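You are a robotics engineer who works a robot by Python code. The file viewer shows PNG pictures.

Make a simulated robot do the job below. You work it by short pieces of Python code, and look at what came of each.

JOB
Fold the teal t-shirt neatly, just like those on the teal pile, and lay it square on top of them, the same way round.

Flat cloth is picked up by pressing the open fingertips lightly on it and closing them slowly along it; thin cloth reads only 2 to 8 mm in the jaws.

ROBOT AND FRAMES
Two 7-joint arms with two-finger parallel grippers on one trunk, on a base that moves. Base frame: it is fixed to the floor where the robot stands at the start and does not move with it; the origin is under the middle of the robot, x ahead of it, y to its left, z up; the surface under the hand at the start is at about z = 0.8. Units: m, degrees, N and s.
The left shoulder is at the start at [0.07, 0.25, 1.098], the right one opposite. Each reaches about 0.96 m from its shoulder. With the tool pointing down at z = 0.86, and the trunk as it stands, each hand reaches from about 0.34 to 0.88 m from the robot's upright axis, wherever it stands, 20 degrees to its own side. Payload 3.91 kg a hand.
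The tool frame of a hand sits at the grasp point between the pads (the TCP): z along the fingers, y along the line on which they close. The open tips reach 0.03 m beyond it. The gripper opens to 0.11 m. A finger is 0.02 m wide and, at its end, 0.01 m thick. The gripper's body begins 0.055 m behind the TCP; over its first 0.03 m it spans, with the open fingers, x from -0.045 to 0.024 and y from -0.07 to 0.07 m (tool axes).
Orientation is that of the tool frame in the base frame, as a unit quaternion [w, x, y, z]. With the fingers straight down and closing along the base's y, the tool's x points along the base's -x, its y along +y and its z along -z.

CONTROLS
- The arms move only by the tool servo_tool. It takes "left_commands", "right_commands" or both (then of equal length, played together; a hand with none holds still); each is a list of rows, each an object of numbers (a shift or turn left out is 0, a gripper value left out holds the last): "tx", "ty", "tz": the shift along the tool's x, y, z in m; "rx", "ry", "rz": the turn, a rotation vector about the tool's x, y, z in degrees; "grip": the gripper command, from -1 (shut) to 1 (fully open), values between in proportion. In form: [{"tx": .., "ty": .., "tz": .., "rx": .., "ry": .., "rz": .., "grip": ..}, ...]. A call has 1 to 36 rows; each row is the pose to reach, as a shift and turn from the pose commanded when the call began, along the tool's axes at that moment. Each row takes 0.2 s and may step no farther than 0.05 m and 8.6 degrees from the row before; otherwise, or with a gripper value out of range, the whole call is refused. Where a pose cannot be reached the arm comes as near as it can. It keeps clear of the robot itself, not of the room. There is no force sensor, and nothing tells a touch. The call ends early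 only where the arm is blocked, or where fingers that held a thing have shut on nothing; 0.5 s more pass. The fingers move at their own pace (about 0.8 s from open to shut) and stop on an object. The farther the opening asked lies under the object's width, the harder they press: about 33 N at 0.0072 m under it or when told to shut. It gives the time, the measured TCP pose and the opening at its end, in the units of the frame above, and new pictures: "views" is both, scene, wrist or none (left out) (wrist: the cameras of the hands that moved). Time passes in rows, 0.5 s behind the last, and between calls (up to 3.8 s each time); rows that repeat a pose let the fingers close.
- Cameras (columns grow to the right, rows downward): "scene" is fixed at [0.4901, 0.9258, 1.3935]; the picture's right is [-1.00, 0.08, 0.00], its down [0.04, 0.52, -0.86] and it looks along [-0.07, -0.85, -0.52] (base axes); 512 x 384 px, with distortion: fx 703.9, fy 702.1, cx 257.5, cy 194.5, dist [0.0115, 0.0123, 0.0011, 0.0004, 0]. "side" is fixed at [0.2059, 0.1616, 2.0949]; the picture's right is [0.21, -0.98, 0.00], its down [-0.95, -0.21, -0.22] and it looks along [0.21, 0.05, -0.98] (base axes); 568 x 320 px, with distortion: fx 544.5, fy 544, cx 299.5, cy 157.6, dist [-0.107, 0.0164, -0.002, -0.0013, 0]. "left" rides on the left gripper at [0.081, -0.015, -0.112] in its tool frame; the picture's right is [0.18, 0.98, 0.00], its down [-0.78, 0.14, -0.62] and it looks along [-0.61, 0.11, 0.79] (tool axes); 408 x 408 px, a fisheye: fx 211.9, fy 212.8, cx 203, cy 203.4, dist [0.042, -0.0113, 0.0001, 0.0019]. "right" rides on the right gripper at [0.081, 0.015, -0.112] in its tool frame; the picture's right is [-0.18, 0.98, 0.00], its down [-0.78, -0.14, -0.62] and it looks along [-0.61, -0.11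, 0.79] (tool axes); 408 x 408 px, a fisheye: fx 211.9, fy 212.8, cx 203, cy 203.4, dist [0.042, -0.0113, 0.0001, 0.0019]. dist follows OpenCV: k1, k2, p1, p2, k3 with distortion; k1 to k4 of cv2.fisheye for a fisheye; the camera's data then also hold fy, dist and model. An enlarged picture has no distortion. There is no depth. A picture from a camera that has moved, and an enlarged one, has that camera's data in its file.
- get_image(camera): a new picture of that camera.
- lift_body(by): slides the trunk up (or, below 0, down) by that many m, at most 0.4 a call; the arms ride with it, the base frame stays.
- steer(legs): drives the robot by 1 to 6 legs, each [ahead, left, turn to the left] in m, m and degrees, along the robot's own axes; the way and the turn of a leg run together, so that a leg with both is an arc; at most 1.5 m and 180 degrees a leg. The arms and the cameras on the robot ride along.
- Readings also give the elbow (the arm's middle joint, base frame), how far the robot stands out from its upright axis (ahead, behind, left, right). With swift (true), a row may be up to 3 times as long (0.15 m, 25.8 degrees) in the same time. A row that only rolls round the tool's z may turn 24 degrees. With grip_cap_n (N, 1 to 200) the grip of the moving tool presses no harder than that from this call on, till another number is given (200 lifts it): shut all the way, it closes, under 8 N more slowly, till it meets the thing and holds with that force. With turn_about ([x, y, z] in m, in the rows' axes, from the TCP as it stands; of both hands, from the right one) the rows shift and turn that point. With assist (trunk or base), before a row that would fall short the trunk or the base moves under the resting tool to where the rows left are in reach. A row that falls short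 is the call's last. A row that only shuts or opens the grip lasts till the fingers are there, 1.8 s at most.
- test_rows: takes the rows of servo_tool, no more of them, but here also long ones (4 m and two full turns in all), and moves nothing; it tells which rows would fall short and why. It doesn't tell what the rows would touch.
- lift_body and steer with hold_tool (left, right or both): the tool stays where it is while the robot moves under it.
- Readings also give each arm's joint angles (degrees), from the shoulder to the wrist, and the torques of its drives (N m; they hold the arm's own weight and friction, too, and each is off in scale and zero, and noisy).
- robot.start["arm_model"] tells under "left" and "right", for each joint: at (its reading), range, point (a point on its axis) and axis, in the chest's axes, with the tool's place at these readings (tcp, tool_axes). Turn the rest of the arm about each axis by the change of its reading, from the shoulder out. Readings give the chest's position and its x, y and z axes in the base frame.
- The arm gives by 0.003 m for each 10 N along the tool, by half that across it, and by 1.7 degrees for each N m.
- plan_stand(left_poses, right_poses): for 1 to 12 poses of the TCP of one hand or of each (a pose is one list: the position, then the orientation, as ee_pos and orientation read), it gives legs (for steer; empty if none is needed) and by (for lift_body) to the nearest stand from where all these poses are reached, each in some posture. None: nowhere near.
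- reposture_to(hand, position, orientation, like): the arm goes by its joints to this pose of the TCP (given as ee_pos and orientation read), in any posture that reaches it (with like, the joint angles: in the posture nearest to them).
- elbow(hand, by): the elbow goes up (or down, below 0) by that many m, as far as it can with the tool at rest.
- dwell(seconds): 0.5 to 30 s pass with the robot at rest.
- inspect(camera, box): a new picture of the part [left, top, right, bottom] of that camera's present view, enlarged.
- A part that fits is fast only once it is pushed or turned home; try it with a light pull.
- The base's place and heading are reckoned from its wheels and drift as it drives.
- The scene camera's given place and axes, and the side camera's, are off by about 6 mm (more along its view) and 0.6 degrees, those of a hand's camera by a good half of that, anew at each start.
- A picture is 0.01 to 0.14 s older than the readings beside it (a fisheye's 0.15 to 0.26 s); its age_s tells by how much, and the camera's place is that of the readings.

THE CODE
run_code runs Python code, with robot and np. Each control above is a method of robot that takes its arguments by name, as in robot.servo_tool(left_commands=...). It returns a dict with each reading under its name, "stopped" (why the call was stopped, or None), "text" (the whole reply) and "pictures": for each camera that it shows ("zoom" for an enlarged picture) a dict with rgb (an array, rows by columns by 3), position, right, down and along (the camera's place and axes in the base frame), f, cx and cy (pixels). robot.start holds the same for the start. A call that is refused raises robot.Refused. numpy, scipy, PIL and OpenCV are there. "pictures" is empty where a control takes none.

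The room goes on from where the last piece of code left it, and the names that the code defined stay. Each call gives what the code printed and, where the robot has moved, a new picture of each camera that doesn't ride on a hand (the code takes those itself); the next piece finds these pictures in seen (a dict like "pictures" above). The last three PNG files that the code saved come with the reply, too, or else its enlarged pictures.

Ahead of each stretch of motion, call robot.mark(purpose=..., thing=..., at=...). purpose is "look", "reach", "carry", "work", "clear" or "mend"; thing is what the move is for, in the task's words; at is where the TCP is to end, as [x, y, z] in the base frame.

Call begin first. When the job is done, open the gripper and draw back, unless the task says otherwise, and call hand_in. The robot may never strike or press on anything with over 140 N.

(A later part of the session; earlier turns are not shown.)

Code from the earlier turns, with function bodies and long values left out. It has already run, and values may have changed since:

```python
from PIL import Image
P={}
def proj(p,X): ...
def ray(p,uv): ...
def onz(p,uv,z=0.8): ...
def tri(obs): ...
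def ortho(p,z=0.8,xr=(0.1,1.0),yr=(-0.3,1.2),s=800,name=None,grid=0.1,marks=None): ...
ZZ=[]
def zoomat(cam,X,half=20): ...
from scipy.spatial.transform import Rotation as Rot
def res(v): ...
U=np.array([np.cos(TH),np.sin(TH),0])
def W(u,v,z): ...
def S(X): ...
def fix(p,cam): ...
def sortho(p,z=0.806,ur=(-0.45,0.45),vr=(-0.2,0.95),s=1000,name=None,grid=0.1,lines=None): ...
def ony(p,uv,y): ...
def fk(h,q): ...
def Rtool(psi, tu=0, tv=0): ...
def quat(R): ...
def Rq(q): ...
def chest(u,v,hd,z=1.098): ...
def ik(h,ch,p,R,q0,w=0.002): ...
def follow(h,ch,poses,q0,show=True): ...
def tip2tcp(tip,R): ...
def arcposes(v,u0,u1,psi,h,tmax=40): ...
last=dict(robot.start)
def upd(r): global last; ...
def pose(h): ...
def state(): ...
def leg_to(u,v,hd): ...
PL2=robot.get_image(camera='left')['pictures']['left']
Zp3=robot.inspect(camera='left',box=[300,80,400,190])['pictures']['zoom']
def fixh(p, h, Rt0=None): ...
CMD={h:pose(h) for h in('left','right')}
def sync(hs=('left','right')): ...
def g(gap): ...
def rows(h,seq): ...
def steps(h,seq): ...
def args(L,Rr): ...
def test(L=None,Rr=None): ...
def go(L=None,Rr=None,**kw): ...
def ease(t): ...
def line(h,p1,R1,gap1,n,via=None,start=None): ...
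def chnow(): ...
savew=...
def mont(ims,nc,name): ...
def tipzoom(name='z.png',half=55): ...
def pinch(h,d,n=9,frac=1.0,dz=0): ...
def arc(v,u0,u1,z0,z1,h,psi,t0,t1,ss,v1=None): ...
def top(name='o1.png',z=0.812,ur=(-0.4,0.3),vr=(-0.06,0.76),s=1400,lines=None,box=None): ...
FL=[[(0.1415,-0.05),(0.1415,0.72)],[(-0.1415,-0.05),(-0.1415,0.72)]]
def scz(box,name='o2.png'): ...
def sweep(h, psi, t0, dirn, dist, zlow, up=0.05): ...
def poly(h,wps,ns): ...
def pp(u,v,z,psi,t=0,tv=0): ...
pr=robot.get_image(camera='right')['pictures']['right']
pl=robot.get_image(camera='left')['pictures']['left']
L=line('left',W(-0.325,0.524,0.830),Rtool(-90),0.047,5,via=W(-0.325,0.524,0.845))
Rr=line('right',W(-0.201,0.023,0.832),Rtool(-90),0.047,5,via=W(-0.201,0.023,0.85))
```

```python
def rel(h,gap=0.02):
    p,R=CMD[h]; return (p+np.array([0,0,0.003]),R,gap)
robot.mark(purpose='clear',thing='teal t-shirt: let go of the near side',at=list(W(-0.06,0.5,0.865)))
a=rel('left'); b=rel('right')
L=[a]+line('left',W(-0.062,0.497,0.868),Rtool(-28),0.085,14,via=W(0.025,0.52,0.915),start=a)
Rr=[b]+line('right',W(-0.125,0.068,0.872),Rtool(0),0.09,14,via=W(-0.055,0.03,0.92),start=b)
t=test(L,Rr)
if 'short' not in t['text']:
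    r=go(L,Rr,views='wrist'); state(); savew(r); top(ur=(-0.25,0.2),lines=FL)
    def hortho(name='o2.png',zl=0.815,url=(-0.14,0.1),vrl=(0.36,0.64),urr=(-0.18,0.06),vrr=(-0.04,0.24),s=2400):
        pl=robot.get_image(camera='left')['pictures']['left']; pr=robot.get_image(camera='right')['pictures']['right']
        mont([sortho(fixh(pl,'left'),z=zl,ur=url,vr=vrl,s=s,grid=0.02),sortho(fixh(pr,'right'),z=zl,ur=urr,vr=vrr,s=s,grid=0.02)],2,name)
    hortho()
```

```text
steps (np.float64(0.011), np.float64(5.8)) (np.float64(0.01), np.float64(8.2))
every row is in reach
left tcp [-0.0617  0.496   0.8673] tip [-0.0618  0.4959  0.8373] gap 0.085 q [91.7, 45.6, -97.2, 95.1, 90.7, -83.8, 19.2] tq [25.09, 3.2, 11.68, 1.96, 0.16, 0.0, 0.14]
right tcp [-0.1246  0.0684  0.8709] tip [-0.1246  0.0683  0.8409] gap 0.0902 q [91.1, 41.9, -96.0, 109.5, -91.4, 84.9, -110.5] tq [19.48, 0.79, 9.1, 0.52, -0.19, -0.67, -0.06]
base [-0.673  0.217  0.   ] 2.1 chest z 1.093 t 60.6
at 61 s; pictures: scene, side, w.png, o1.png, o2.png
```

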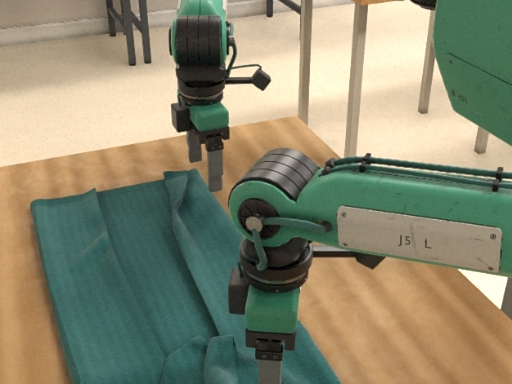

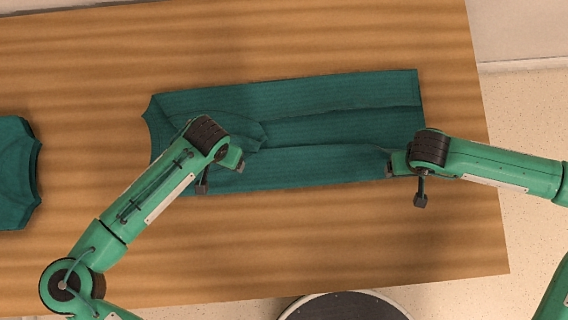

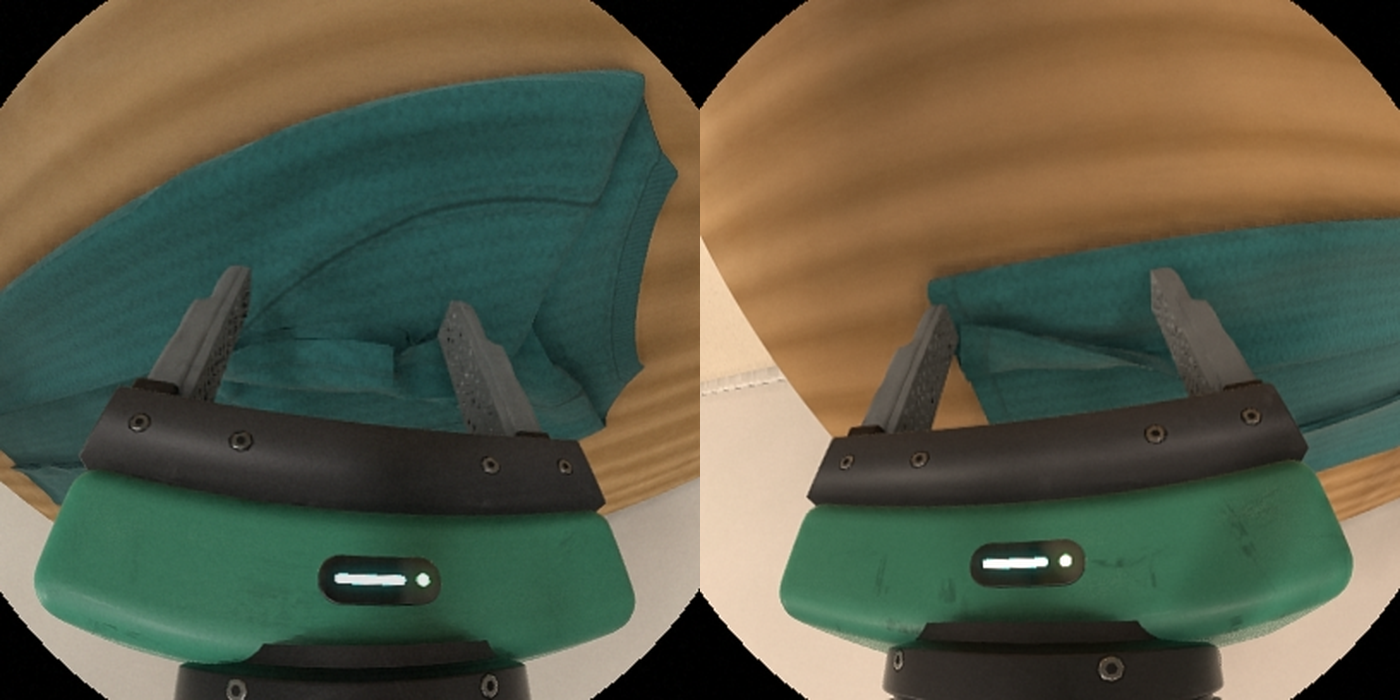

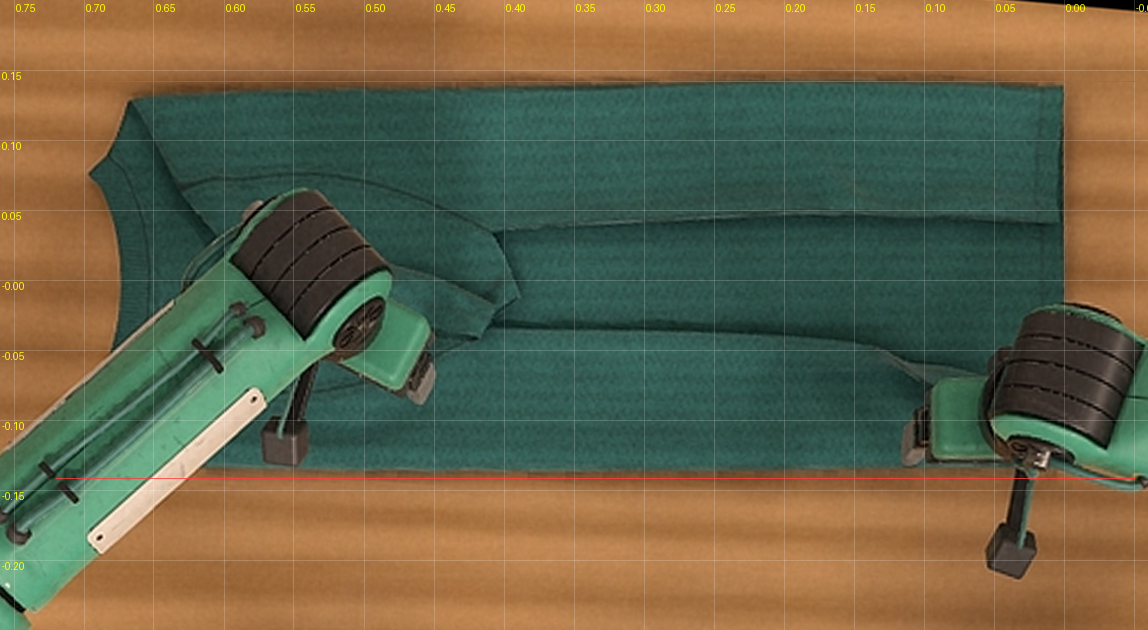

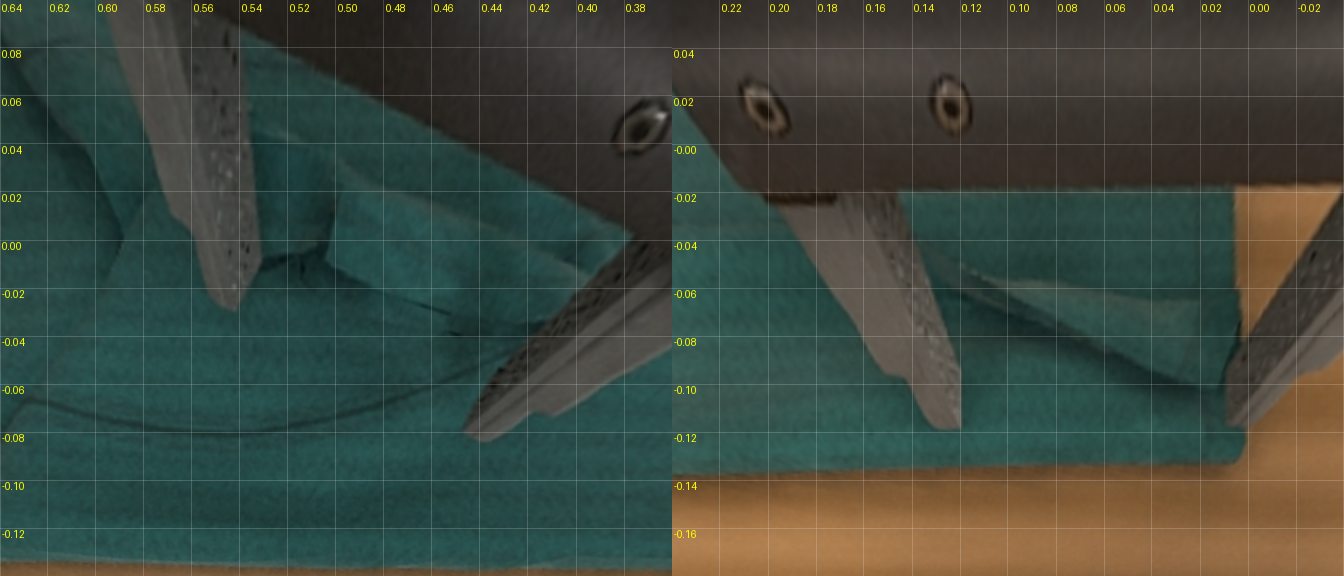

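```python
robot.mark(purpose='work',thing='teal t-shirt: smooth the near side flat',at=list(W(0.078,0.478,0.842)))
L=poly('left',[(W(-0.060,0.496,0.845),Rtool(-28),0.085),(W(-0.035,0.492,0.8425),Rtool(-28),0.085),(W(0.08,0.476,0.8425),Rtool(-28),0.10)],[2,2,9])
Rr=poly('right',[(W(-0.123,0.058,0.846),Rtool(0),0.06),(W(-0.10,0.058,0.8425),Rtool(0),0.06),(W(-0.008,0.058,0.8415),Rtool(0),0.06)],[2,2,9])
t=test(L,Rr)
if 'short' not in t['text']:
    r=go(L,Rr,views='wrist'); state(); savew(r); top(ur=(-0.25,0.2),lines=FL)
```

```text
steps (np.float64(0.013), np.float64(0.0)) (np.float64(0.014), np.float64(0.0))
every row is in reach
left tcp [0.0804 0.475  0.8416] tip [0.0803 0.4752 0.8116] gap 0.098 q [88.0, 26.1, -96.2, 58.4, 92.0, -83.0, 2.1] tq [31.21, 3.86, 9.1, 0.72, 0.0, -0.11, 0.21]
right tcp [-0.0075  0.0578  0.8409] tip [-0.0075  0.0578  0.8109] gap 0.06 q [87.6, 34.3, -95.3, 85.4, -91.5, 82.9, -126.8] tq [23.03, 0.82, 10.06, -0.14, -0.16, -0.7, -0.03]
base [-0.673  0.217  0.   ] 2.1 chest z 1.0945 t 64.0
at 64 s; pictures: scene, side, w.png, o1.png
```

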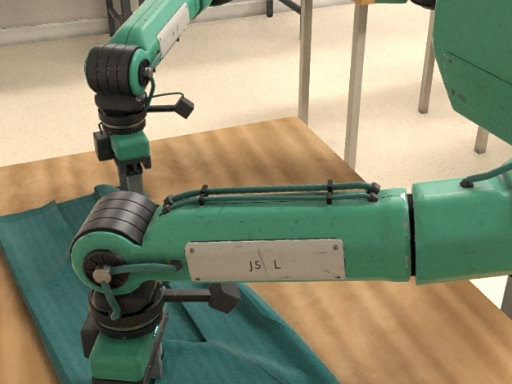

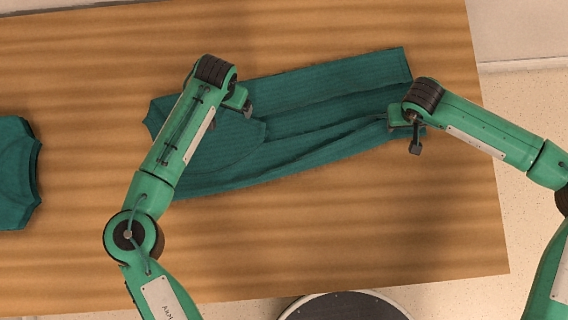

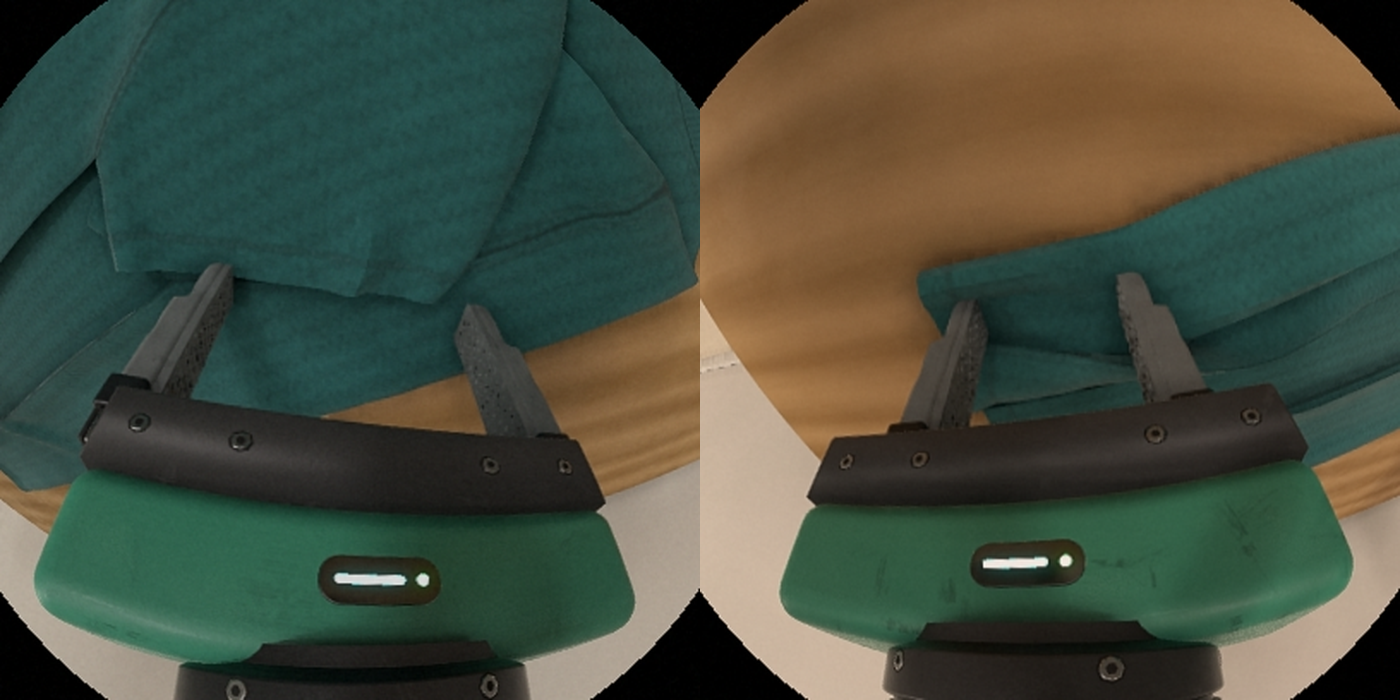

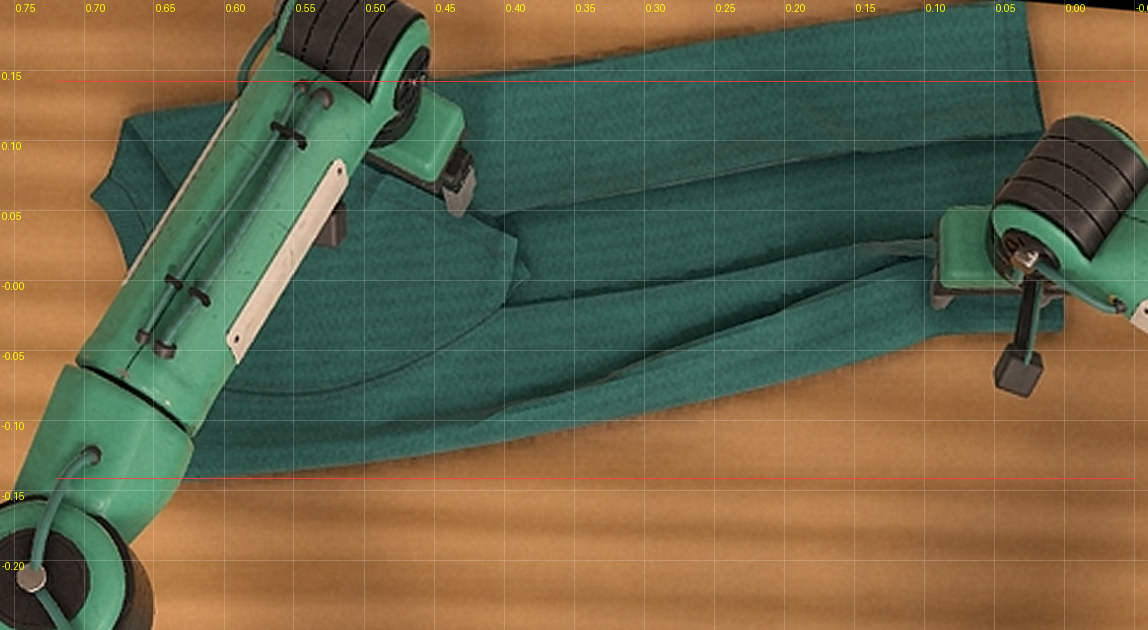

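```python
a=robot.inspect(camera='right',box=[100,60,408,260])['pictures']['zoom']; b=robot.inspect(camera='right',box=[115,130,285,260])['pictures']['zoom']
mont([Image.fromarray(z['rgb']).resize((700,700),Image.LANCZOS) for z in(a,b)],2,'z.png')
top('o1.png',ur=(-0.16,0.22),vr=(-0.04,0.46),s=2400,lines=FL)
scz([0,150,350,384]);
```

```text
at 64 s; pictures: z.png, o1.png, o2.png
```

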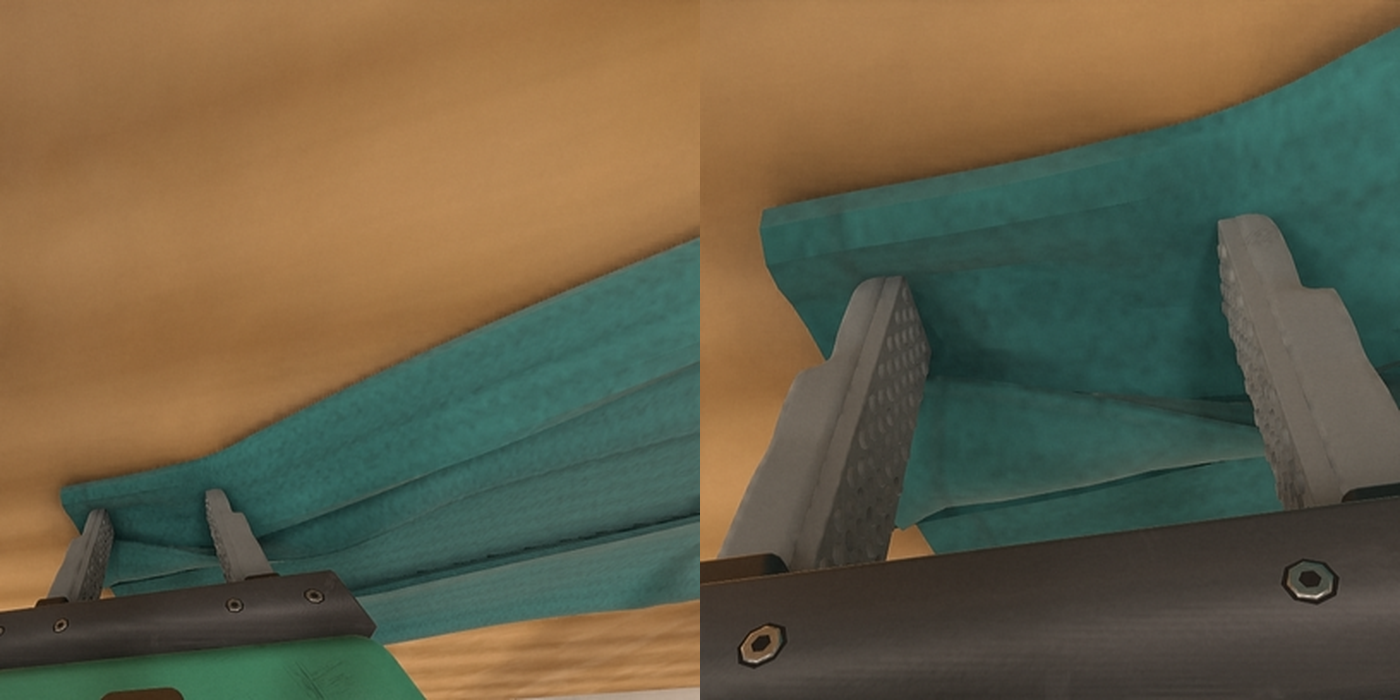

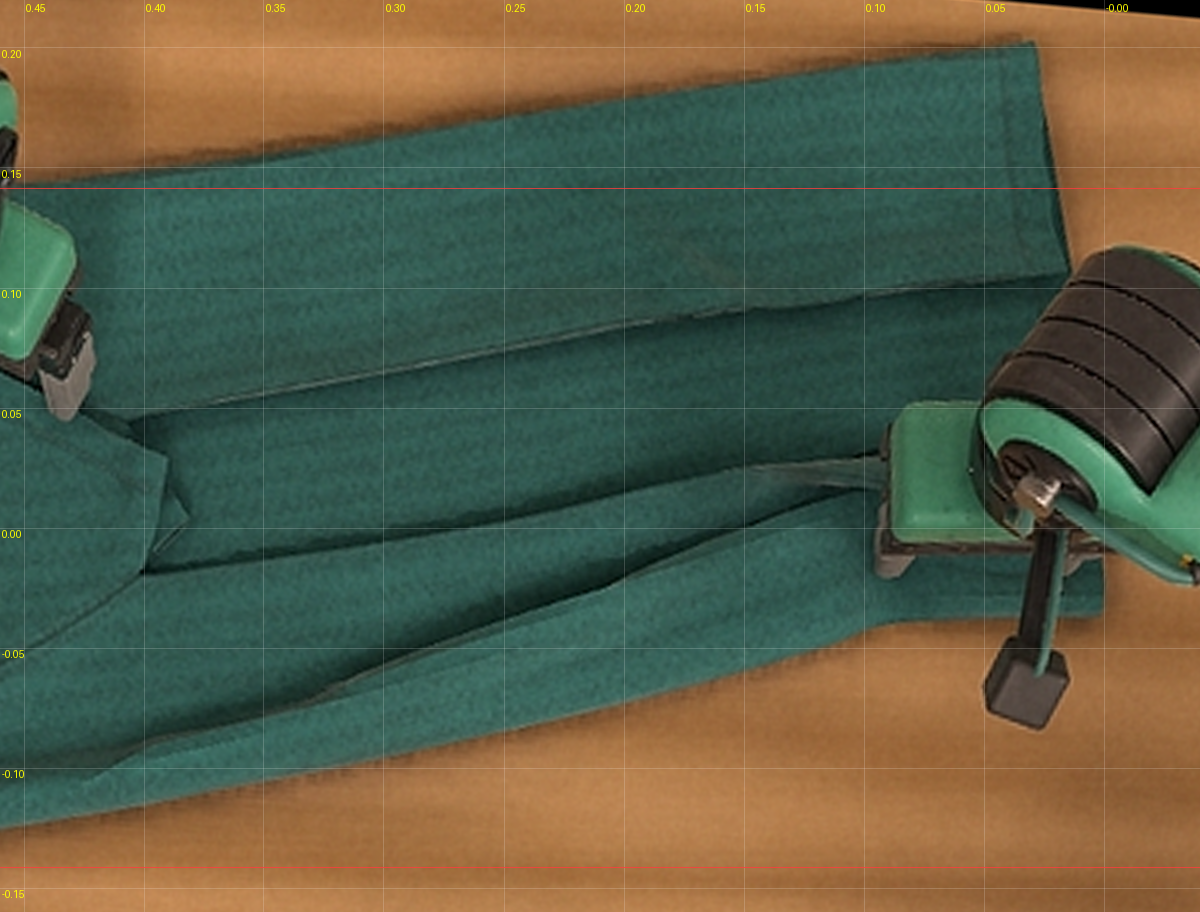

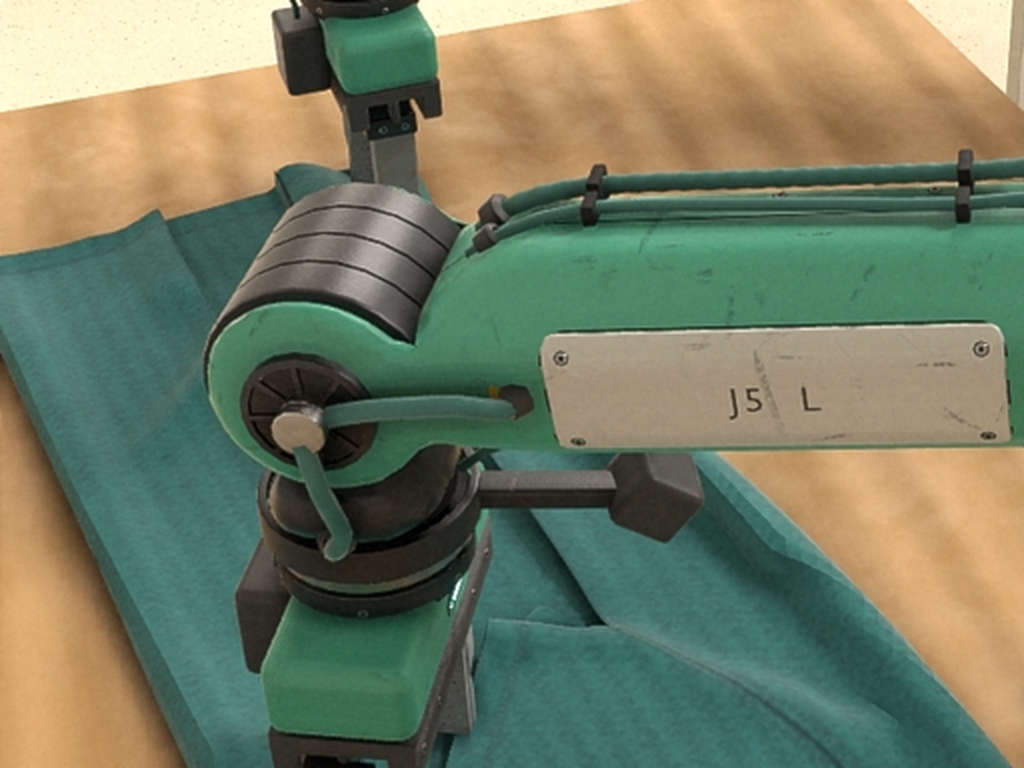

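```python
robot.mark(purpose='mend',thing='teal t-shirt: draw the hem end straight again',at=list(W(-0.108,0.056,0.839)))
L=line('left',W(0.06,0.44,0.90),Rtool(-28),0.08,11,via=W(0.085,0.476,0.90))
Rr=poly('right',[(W(-0.010,0.057,0.8385),Rtool(0),0.06),(W(-0.108,0.055,0.8385),Rtool(0),0.06)],[1,10])
r=go(L,Rr,views='wrist'); state(); savew(r); top(ur=(-0.25,0.22),lines=FL)
```

```text
left tcp [0.06   0.4392 0.8988] tip [0.0598 0.4394 0.8688] gap 0.08 q [92.8, 26.2, -95.7, 65.2, 93.8, -87.2, 8.5] tq [30.93, 2.93, 10.88, 1.8, 0.06, -0.09, 0.23]
right tcp [-0.1072  0.0544  0.838 ] tip [-0.1071  0.0544  0.808 ] gap 0.06 q [88.3, 42.4, -97.3, 106.2, -94.0, 82.0, -113.9] tq [18.19, 0.67, 8.35, 0.11, 0.11, -0.49, -0.14]
base [-0.673  0.217  0.   ] 2.1 chest z 1.0941 t 66.6
at 68 s; pictures: scene, side, w.png, o1.png
```

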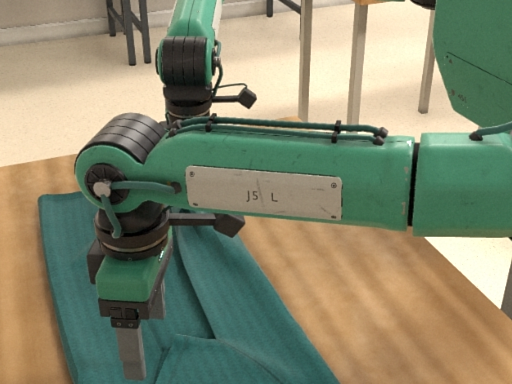

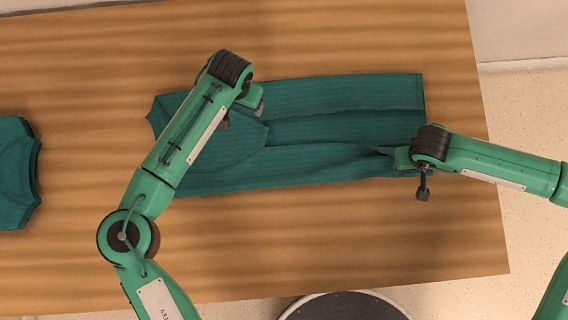

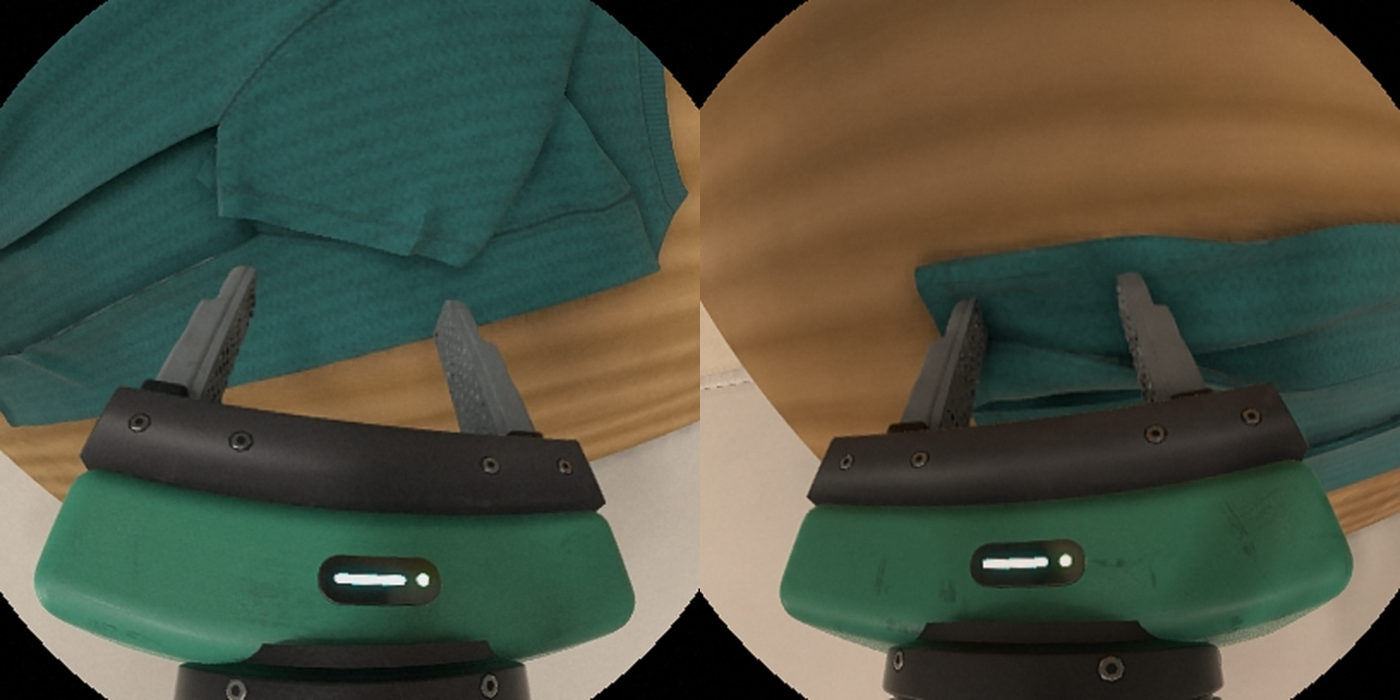

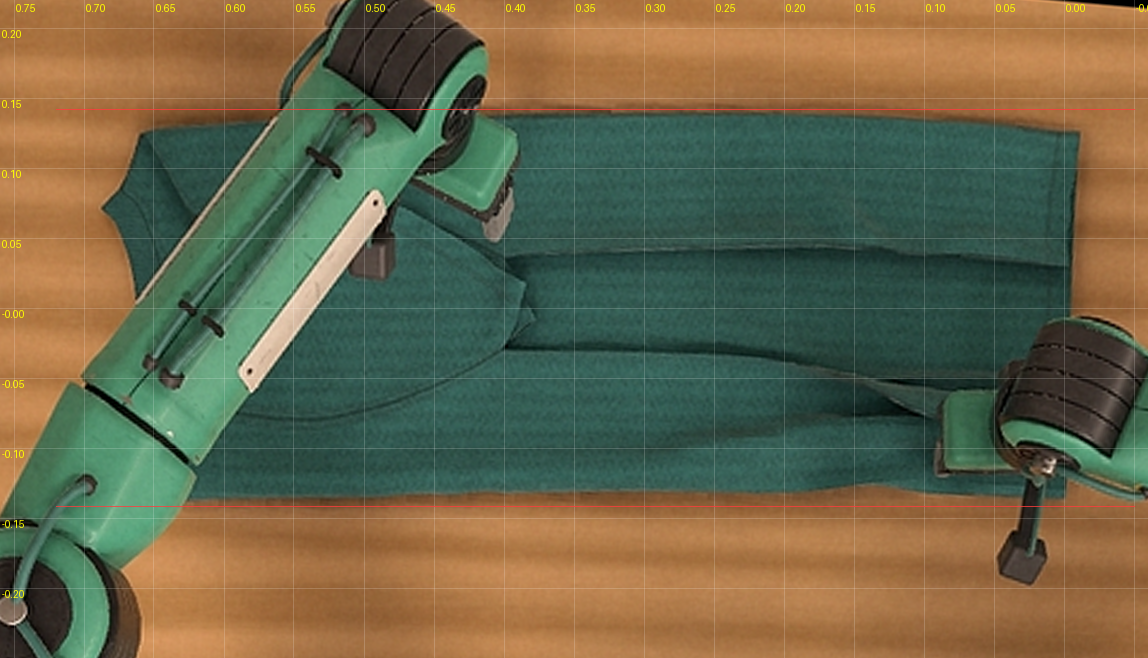

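```python
ims=[]
for p in (P['left'],PL2):
    I=Image.fromarray(p['rgb']).resize((816,816),Image.LANCZOS); ims.append(I)
mont(ims,2,'o1.png')
mont([sortho(fixh(p,'left'),z=0.803,ur=(-0.1,0.7),vr=(0.9,1.7),s=800,grid=0.1) for p in (P['left'],PL2)],2,'o2.png')
mont([sortho(fixh(p,'left'),z=0.803,ur=(-0.3,0.3),vr=(1.1,1.7),s=1000,grid=0.05) for p in (ZZ[0],Zp3)],2,'o3.png')
```

```text
at 68 s; pictures: o1.png, o2.png, o3.png
```

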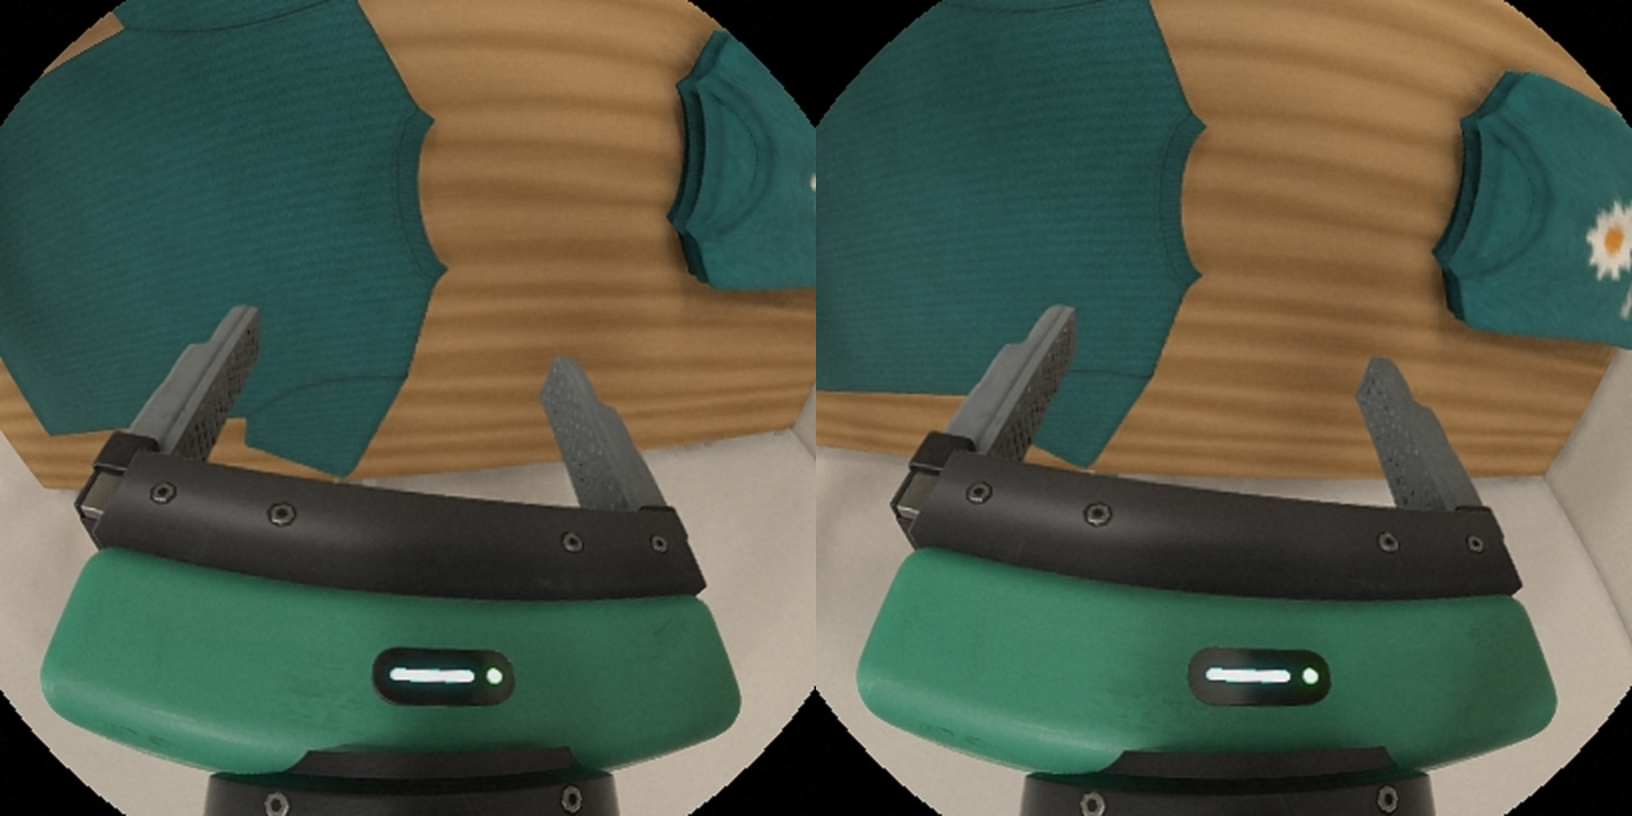

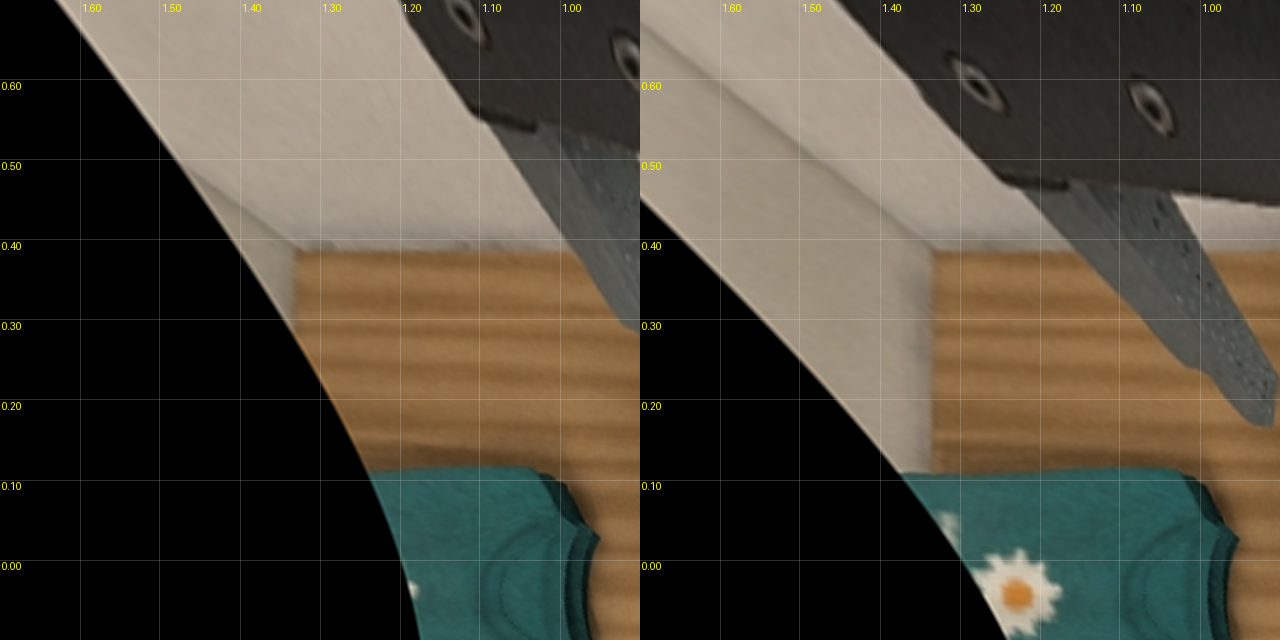

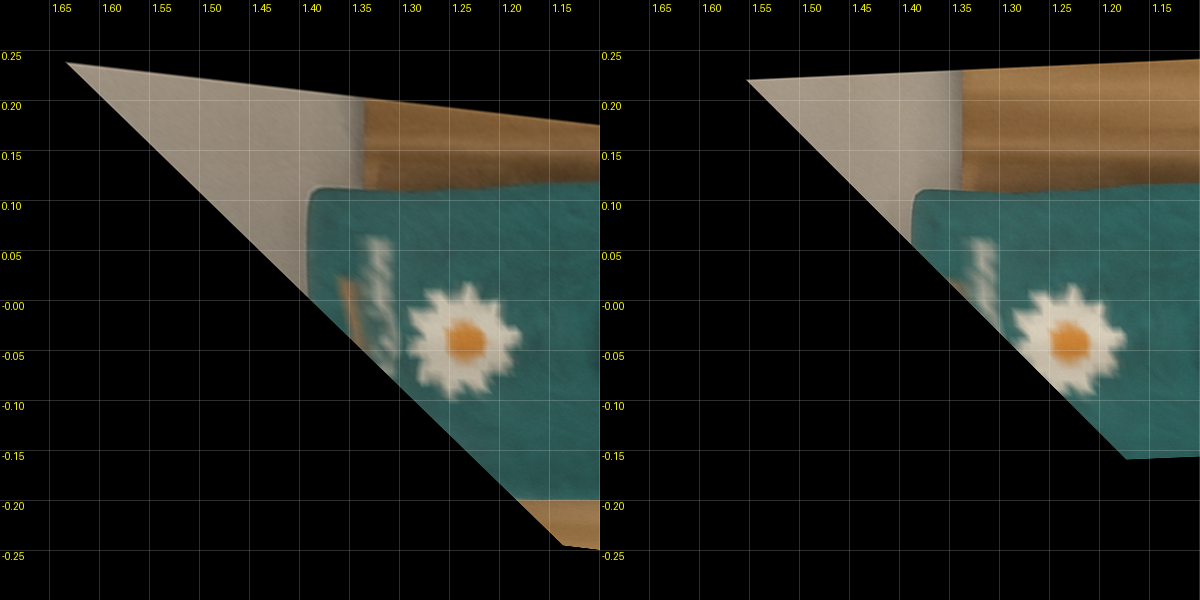

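```python
robot.mark(purpose='mend',thing='teal t-shirt: turn the near hem corner flat',at=list(W(-0.118,0.055,0.852)))
Rr=poly('right',[(W(-0.109,0.055,0.848),Rtool(0),0.06),(W(-0.118,0.055,0.853),Rtool(0),0.06)],[1,1])
r=go(None,Rr); state()
b=robot.inspect(camera='right',box=[105,130,305,260])['pictures']['zoom']
mont([Image.fromarray(b['rgb']).resize((700,700),Image.LANCZOS),sortho(fixh(b,'right'),z=0.815,ur=(-0.16,0.0),vr=(-0.02,0.16),s=4000,grid=0.02)],2,'z.png')
scz([100,130,260,250]);
```

```text
left tcp [0.06   0.439  0.8991] tip [0.0599 0.4392 0.8691] gap 0.08 q [92.8, 26.2, -95.6, 65.2, 93.9, -87.2, 8.5] tq [30.73, 3.6, 10.34, 0.49, -0.07, 0.05, 0.1]
right tcp [-0.1175  0.0543  0.8522] tip [-0.1175  0.0543  0.8222] gap 0.06 q [89.3, 43.2, -96.6, 108.4, -93.0, 83.3, -112.7] tq [20.43, -0.42, 10.2, -0.4, -0.04, -0.6, -0.12]
base [-0.673  0.217  0.   ] 2.1 chest z 1.094 t 68.9
at 69 s; pictures: scene, side, z.png, o2.png
```

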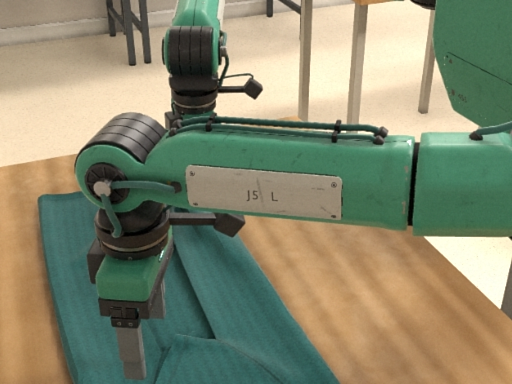

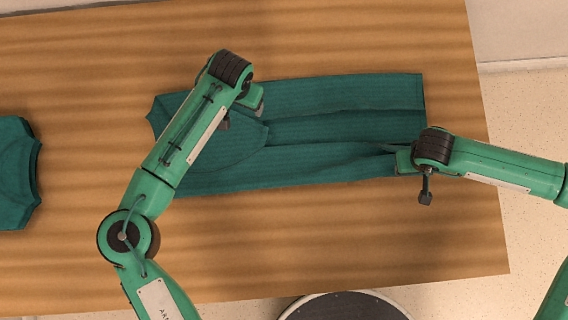

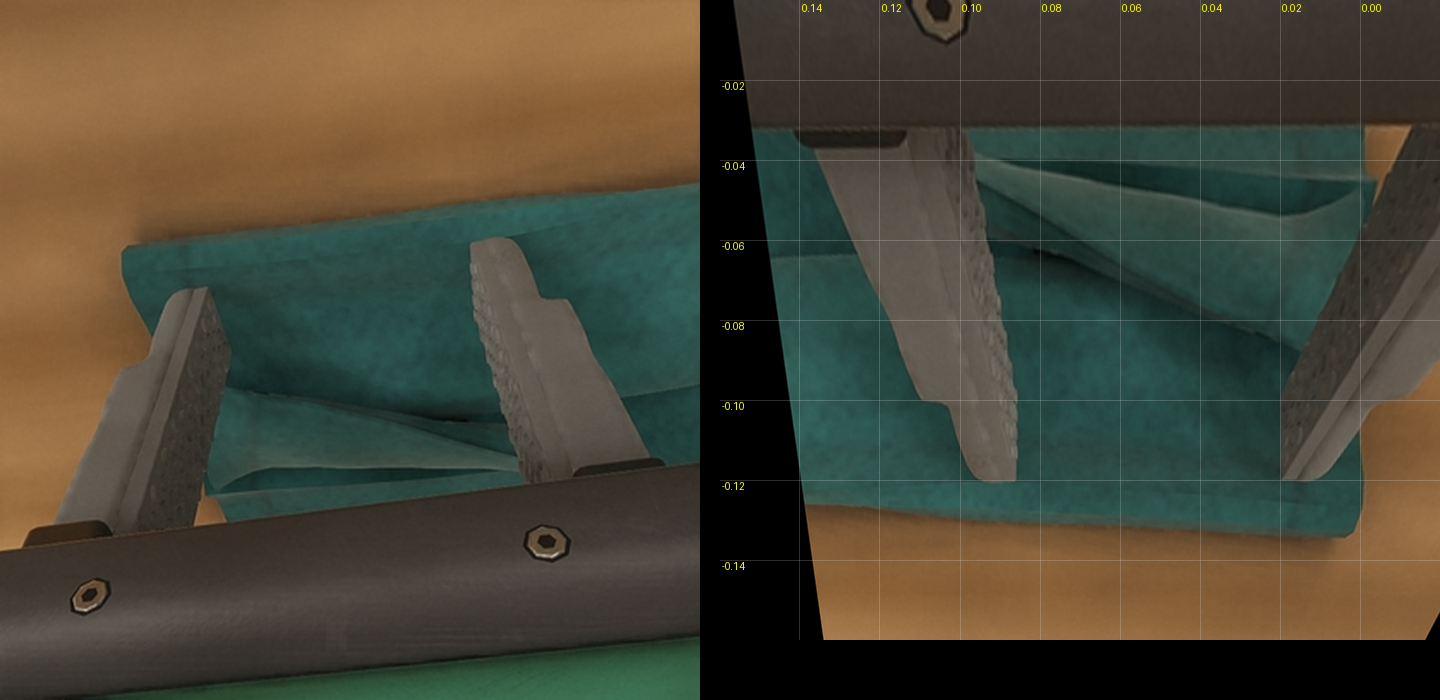

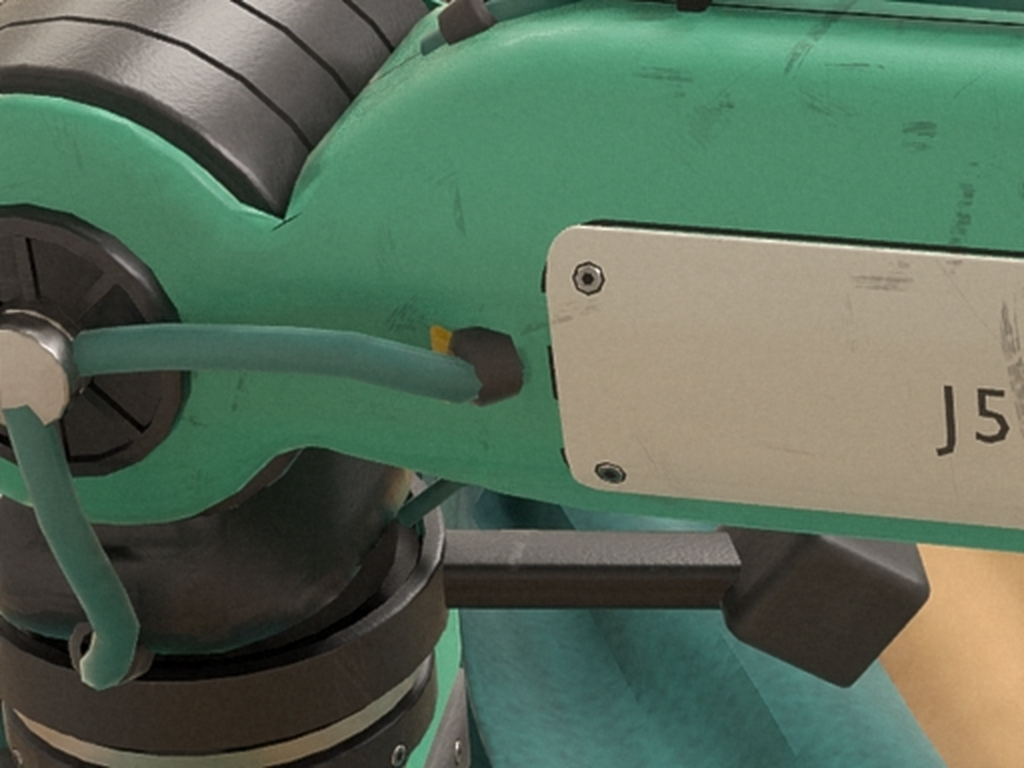

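```python
def run(seq,qL,qR):
    for nm,st,(pl,pr) in seq:
        ch=chest(*st); o=[]
        qL,e1,_=ik('left',ch,*pl,qL); qR,e2,_=ik('right',ch,*pr,qR)
        EL=[S(ch[0]+ch[1]@x) for x in fk('left',qL)[2]]; ER=[S(ch[0]+ch[1]@x) for x in fk('right',qR)[2]]
        def seg(E): return np.array([a+(b-a)*t for a,b in((E[1],E[3]),(E[3],E[5])) for t in np.linspace(0,1,12)])
        dm=np.min(np.linalg.norm(seg(EL)[:,None]-seg(ER)[None],axis=2))
        print(nm,'L',qL.round(0),round(e1,3),'elb',EL[3].round(2),'R',qR.round(0),round(e2,3),'d',dm.round(2))
    return qL,qR
def two(v,z,tv=0,uc=0,w=0.11): return pp(uc-w,v,z,0,0,tv),pp(uc+w,v,z,0,0,tv)
A=(-0.59,0.17,8,1.095); B=(-0.56,0.13,45,1.095); Cc=(-0.55,0.68,58,1.095)
seq=[('mid',A,two(0.2,0.87)),('hem',A,two(0.03,0.81)),('up',A,two(0.15,1.0)),('top',A,two(0.31,1.05)),('turn',(-0.575,0.15,27,1.095),two(0.31,1.05)),('top2',B,two(0.31,1.05)),('dn',B,two(0.5,1.0)),('end',B,two(0.60,0.83)),
('fold',B,two(0.335,0.815,5,w=0.1)),('lift',B,two(0.5,1.1,10,w=0.1)),('hang',B,two(0.6,1.24,20,w=0.1)),('hang2',B,two(0.45,1.24,20,w=0.1)),
('pile0',Cc,two(0.95,1.23,20,-0.044,0.1)),('pile1',Cc,two(1.12,1.07,20,-0.044,0.1)),('pile2',Cc,two(1.28,0.87,15,-0.044,0.1))]
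run(seq,np.array(last['left_joint angles']),np.array(last['right_joint angles']));
```

```text
mid L [ 94.  15. -95. 105.  93. -85.  82.] 0.0 elb [-0.18  0.56  1.12] R [  91.   17.  -93.   69.  -88.   88. -120.] 0.0 d 0.19
hem L [ 88. -10. -98.  83.  89. -82.  85.] 0.0 elb [-0.16  0.39  1.08] R [  87.   37.  -96.   81.  -91.   83. -128.] 0.0 d 0.17
up L [102.   8. -85.  97. 103. -95.  82.] 0.0 elb [-0.18  0.51  1.18] R [ 101.   22.  -90.   71.  -82.   98. -122.] 0.0 d 0.18
top L [ 105.   29.  -81.  106.  107. -101.   72.] 0.0 elb [-0.24  0.65  1.19] R [ 104.   -3.  -89.   43.  -80.  101. -125.] 0.0 d 0.18
turn L [ 105.    9.  -81.   94.  106. -100.   60.] 0.0 elb [-0.31  0.62  1.2 ] R [ 105.   27.  -89.   72.  -79.  102. -107.] 0.0 d 0.21
top2 L [105.  -8. -80.  83. 105. -99.  48.] 0.0 elb [-0.37  0.57  1.21] R [108.  53. -90.  91. -79. 104. -96.] 0.0 d 0.22
dn L [100.   9. -85.  81.  99. -98.  29.] 0.0 elb [-0.44  0.66  1.17] R [101.  26. -92.  62. -82.  98. -99.] 0.0 d 0.22
end L [ 87.  15. -93.  76.  89. -86.  17.] 0.0 elb [-0.47  0.69  1.08] R [  88.    7.  -95.   33.  -87.   85. -109.] 0.0 d 0.2
fold L [ 86.  -8. -96.  86.  84. -88.  49.] 0.0 elb [-0.36  0.58  1.07] R [ 87.  55. -96.  97. -92.  78. -93.] 0.0 d 0.2
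lift L [ 108.    3.  -82.   74.   96. -108.   27.] 0.0 elb [-0.42  0.62  1.22] R [107.  29. -86.  64. -80.  97. -98.] 0.0 d 0.2
hang L [ 123.    1.  -91.   53.   97. -112.    4.] 0.0 elb [-0.44  0.58  1.32] R [ 116.    3.  -84.   17.  -79.  100. -117.] 0.0 d 0.17
hang2 L [ 129.   -7.  -90.   61.  108. -112.   21.] 0.0 elb [-0.43  0.52  1.35] R [117.  34. -82.  64. -75. 101. -99.] 0.0 d 0.2
pile0 L [ 133.  -16.  -84.   64.  112. -110.   24.] 0.0 elb [-0.47  1.03  1.36] R [122.  60. -80.  92. -72. 106. -83.] 0.0 d 0.2
pile1 L [117.  -3. -97.  75.  99. -95.  18.] 0.0 elb [-0.5   1.15  1.27] R [106.  47. -87.  85. -83.  86. -83.] 0.0 d 0.2
pile2 L [  98.    2. -107.   62.   90.  -79.    2.] 0.0 elb [-0.51  1.2   1.15] R [ 90.  22. -92.  50. -88.  73. -94.] 0.0 d 0.2
at 69 s; pictures: none, as the robot has not moved
```

```python
def basenow():
    b=last['robot x, y, heading']; return np.array([b[0],b[1],0]),Rot.from_rotvec([0,0,np.radians(b[2])]).as_matrix()
def pre(p,R,st):
    c0,R0=basenow(); c1,R1=chest(st[0],st[1],st[2],0)
    M=R0@R1.T; return c0+M@(p-c1),M@R
hl=pre(*pp(-0.109,0.045,0.85,0),A); hr=pre(*pp(0.098,0.035,0.85,0),A)
print(S(hl[0]),S(hr[0]))
L=line('left',*hl,0.055,14,via=W(-0.17,0.36,0.91)); Rr=line('right',*hr,0.055,14,via=W(-0.10,0.04,0.915))
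print([round(float(np.linalg.norm(a[0]-b[0])),2) for a,b in zip(L,Rr)])
t=test(L,Rr)
if 'short' not in t['text']:
    robot.mark(purpose='reach',thing='teal t-shirt, both hem corners',at=list(W(-0.109,0.035,0.84)))
    r=go(L,Rr); state()
    r=upd(robot.steer(legs=[leg_to(*A[:3])])); sync(); state()
    hortho(zl=0.812,url=(-0.18,0.02),vrl=(-0.05,0.2),urr=(-0.0,0.2),vrr=(-0.05,0.2),s=2800); top(ur=(-0.2,0.2),lines=FL)
```

```text
[-0.20696553  0.04403181  0.88      ] [-0.0020628   0.01298552  0.88      ]
[0.41, 0.39, 0.37, 0.35, 0.32, 0.29, 0.27, 0.24, 0.22, 0.21, 0.2, 0.2, 0.2, 0.21]
steps (np.float64(0.044), np.float64(2.0)) (np.float64(0.013), np.float64(0.5))
every row is in reach
left tcp [-0.2069  0.0441  0.8791] tip [-0.2071  0.0442  0.8491] gap 0.0551 q [92.7, -7.5, -96.1, 86.9, 93.0, -83.9, 86.0] tq [25.65, 3.77, 10.93, 0.56, -0.01, -0.05, 0.2]
right tcp [-0.0015  0.012   0.8794] tip [-0.0014  0.0121  0.8494] gap 0.0542 q [91.3, 38.9, -95.1, 86.0, -89.0, 85.4, -125.3] tq [22.71, 0.65, 10.1, -0.89, -0.15, -0.73, -0.15]
base [-0.673  0.217  0.   ] 2.1 chest z 1.0942 t 72.9
left tcp [-0.112   0.0431  0.8778] tip [-0.1122  0.0432  0.8478] gap 0.0551 q [92.6, -7.6, -96.1, 86.7, 93.0, -83.9, 85.9] tq [26.46, 4.36, 11.52, 1.93, 0.08, -0.05, 0.23]
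right tcp [0.0957 0.0328 0.8781] tip [0.0957 0.0329 0.8481] gap 0.0542 q [91.2, 38.8, -95.1, 85.8, -89.0, 85.4, -125.3] tq [23.51, 0.42, 10.34, 0.0, 0.03, -0.59, -0.03]
base [-0.597  0.173  0.   ] 7.8 chest z 1.094 t 74.4
at 74 s; pictures: scene, side, o2.png, o1.png
```

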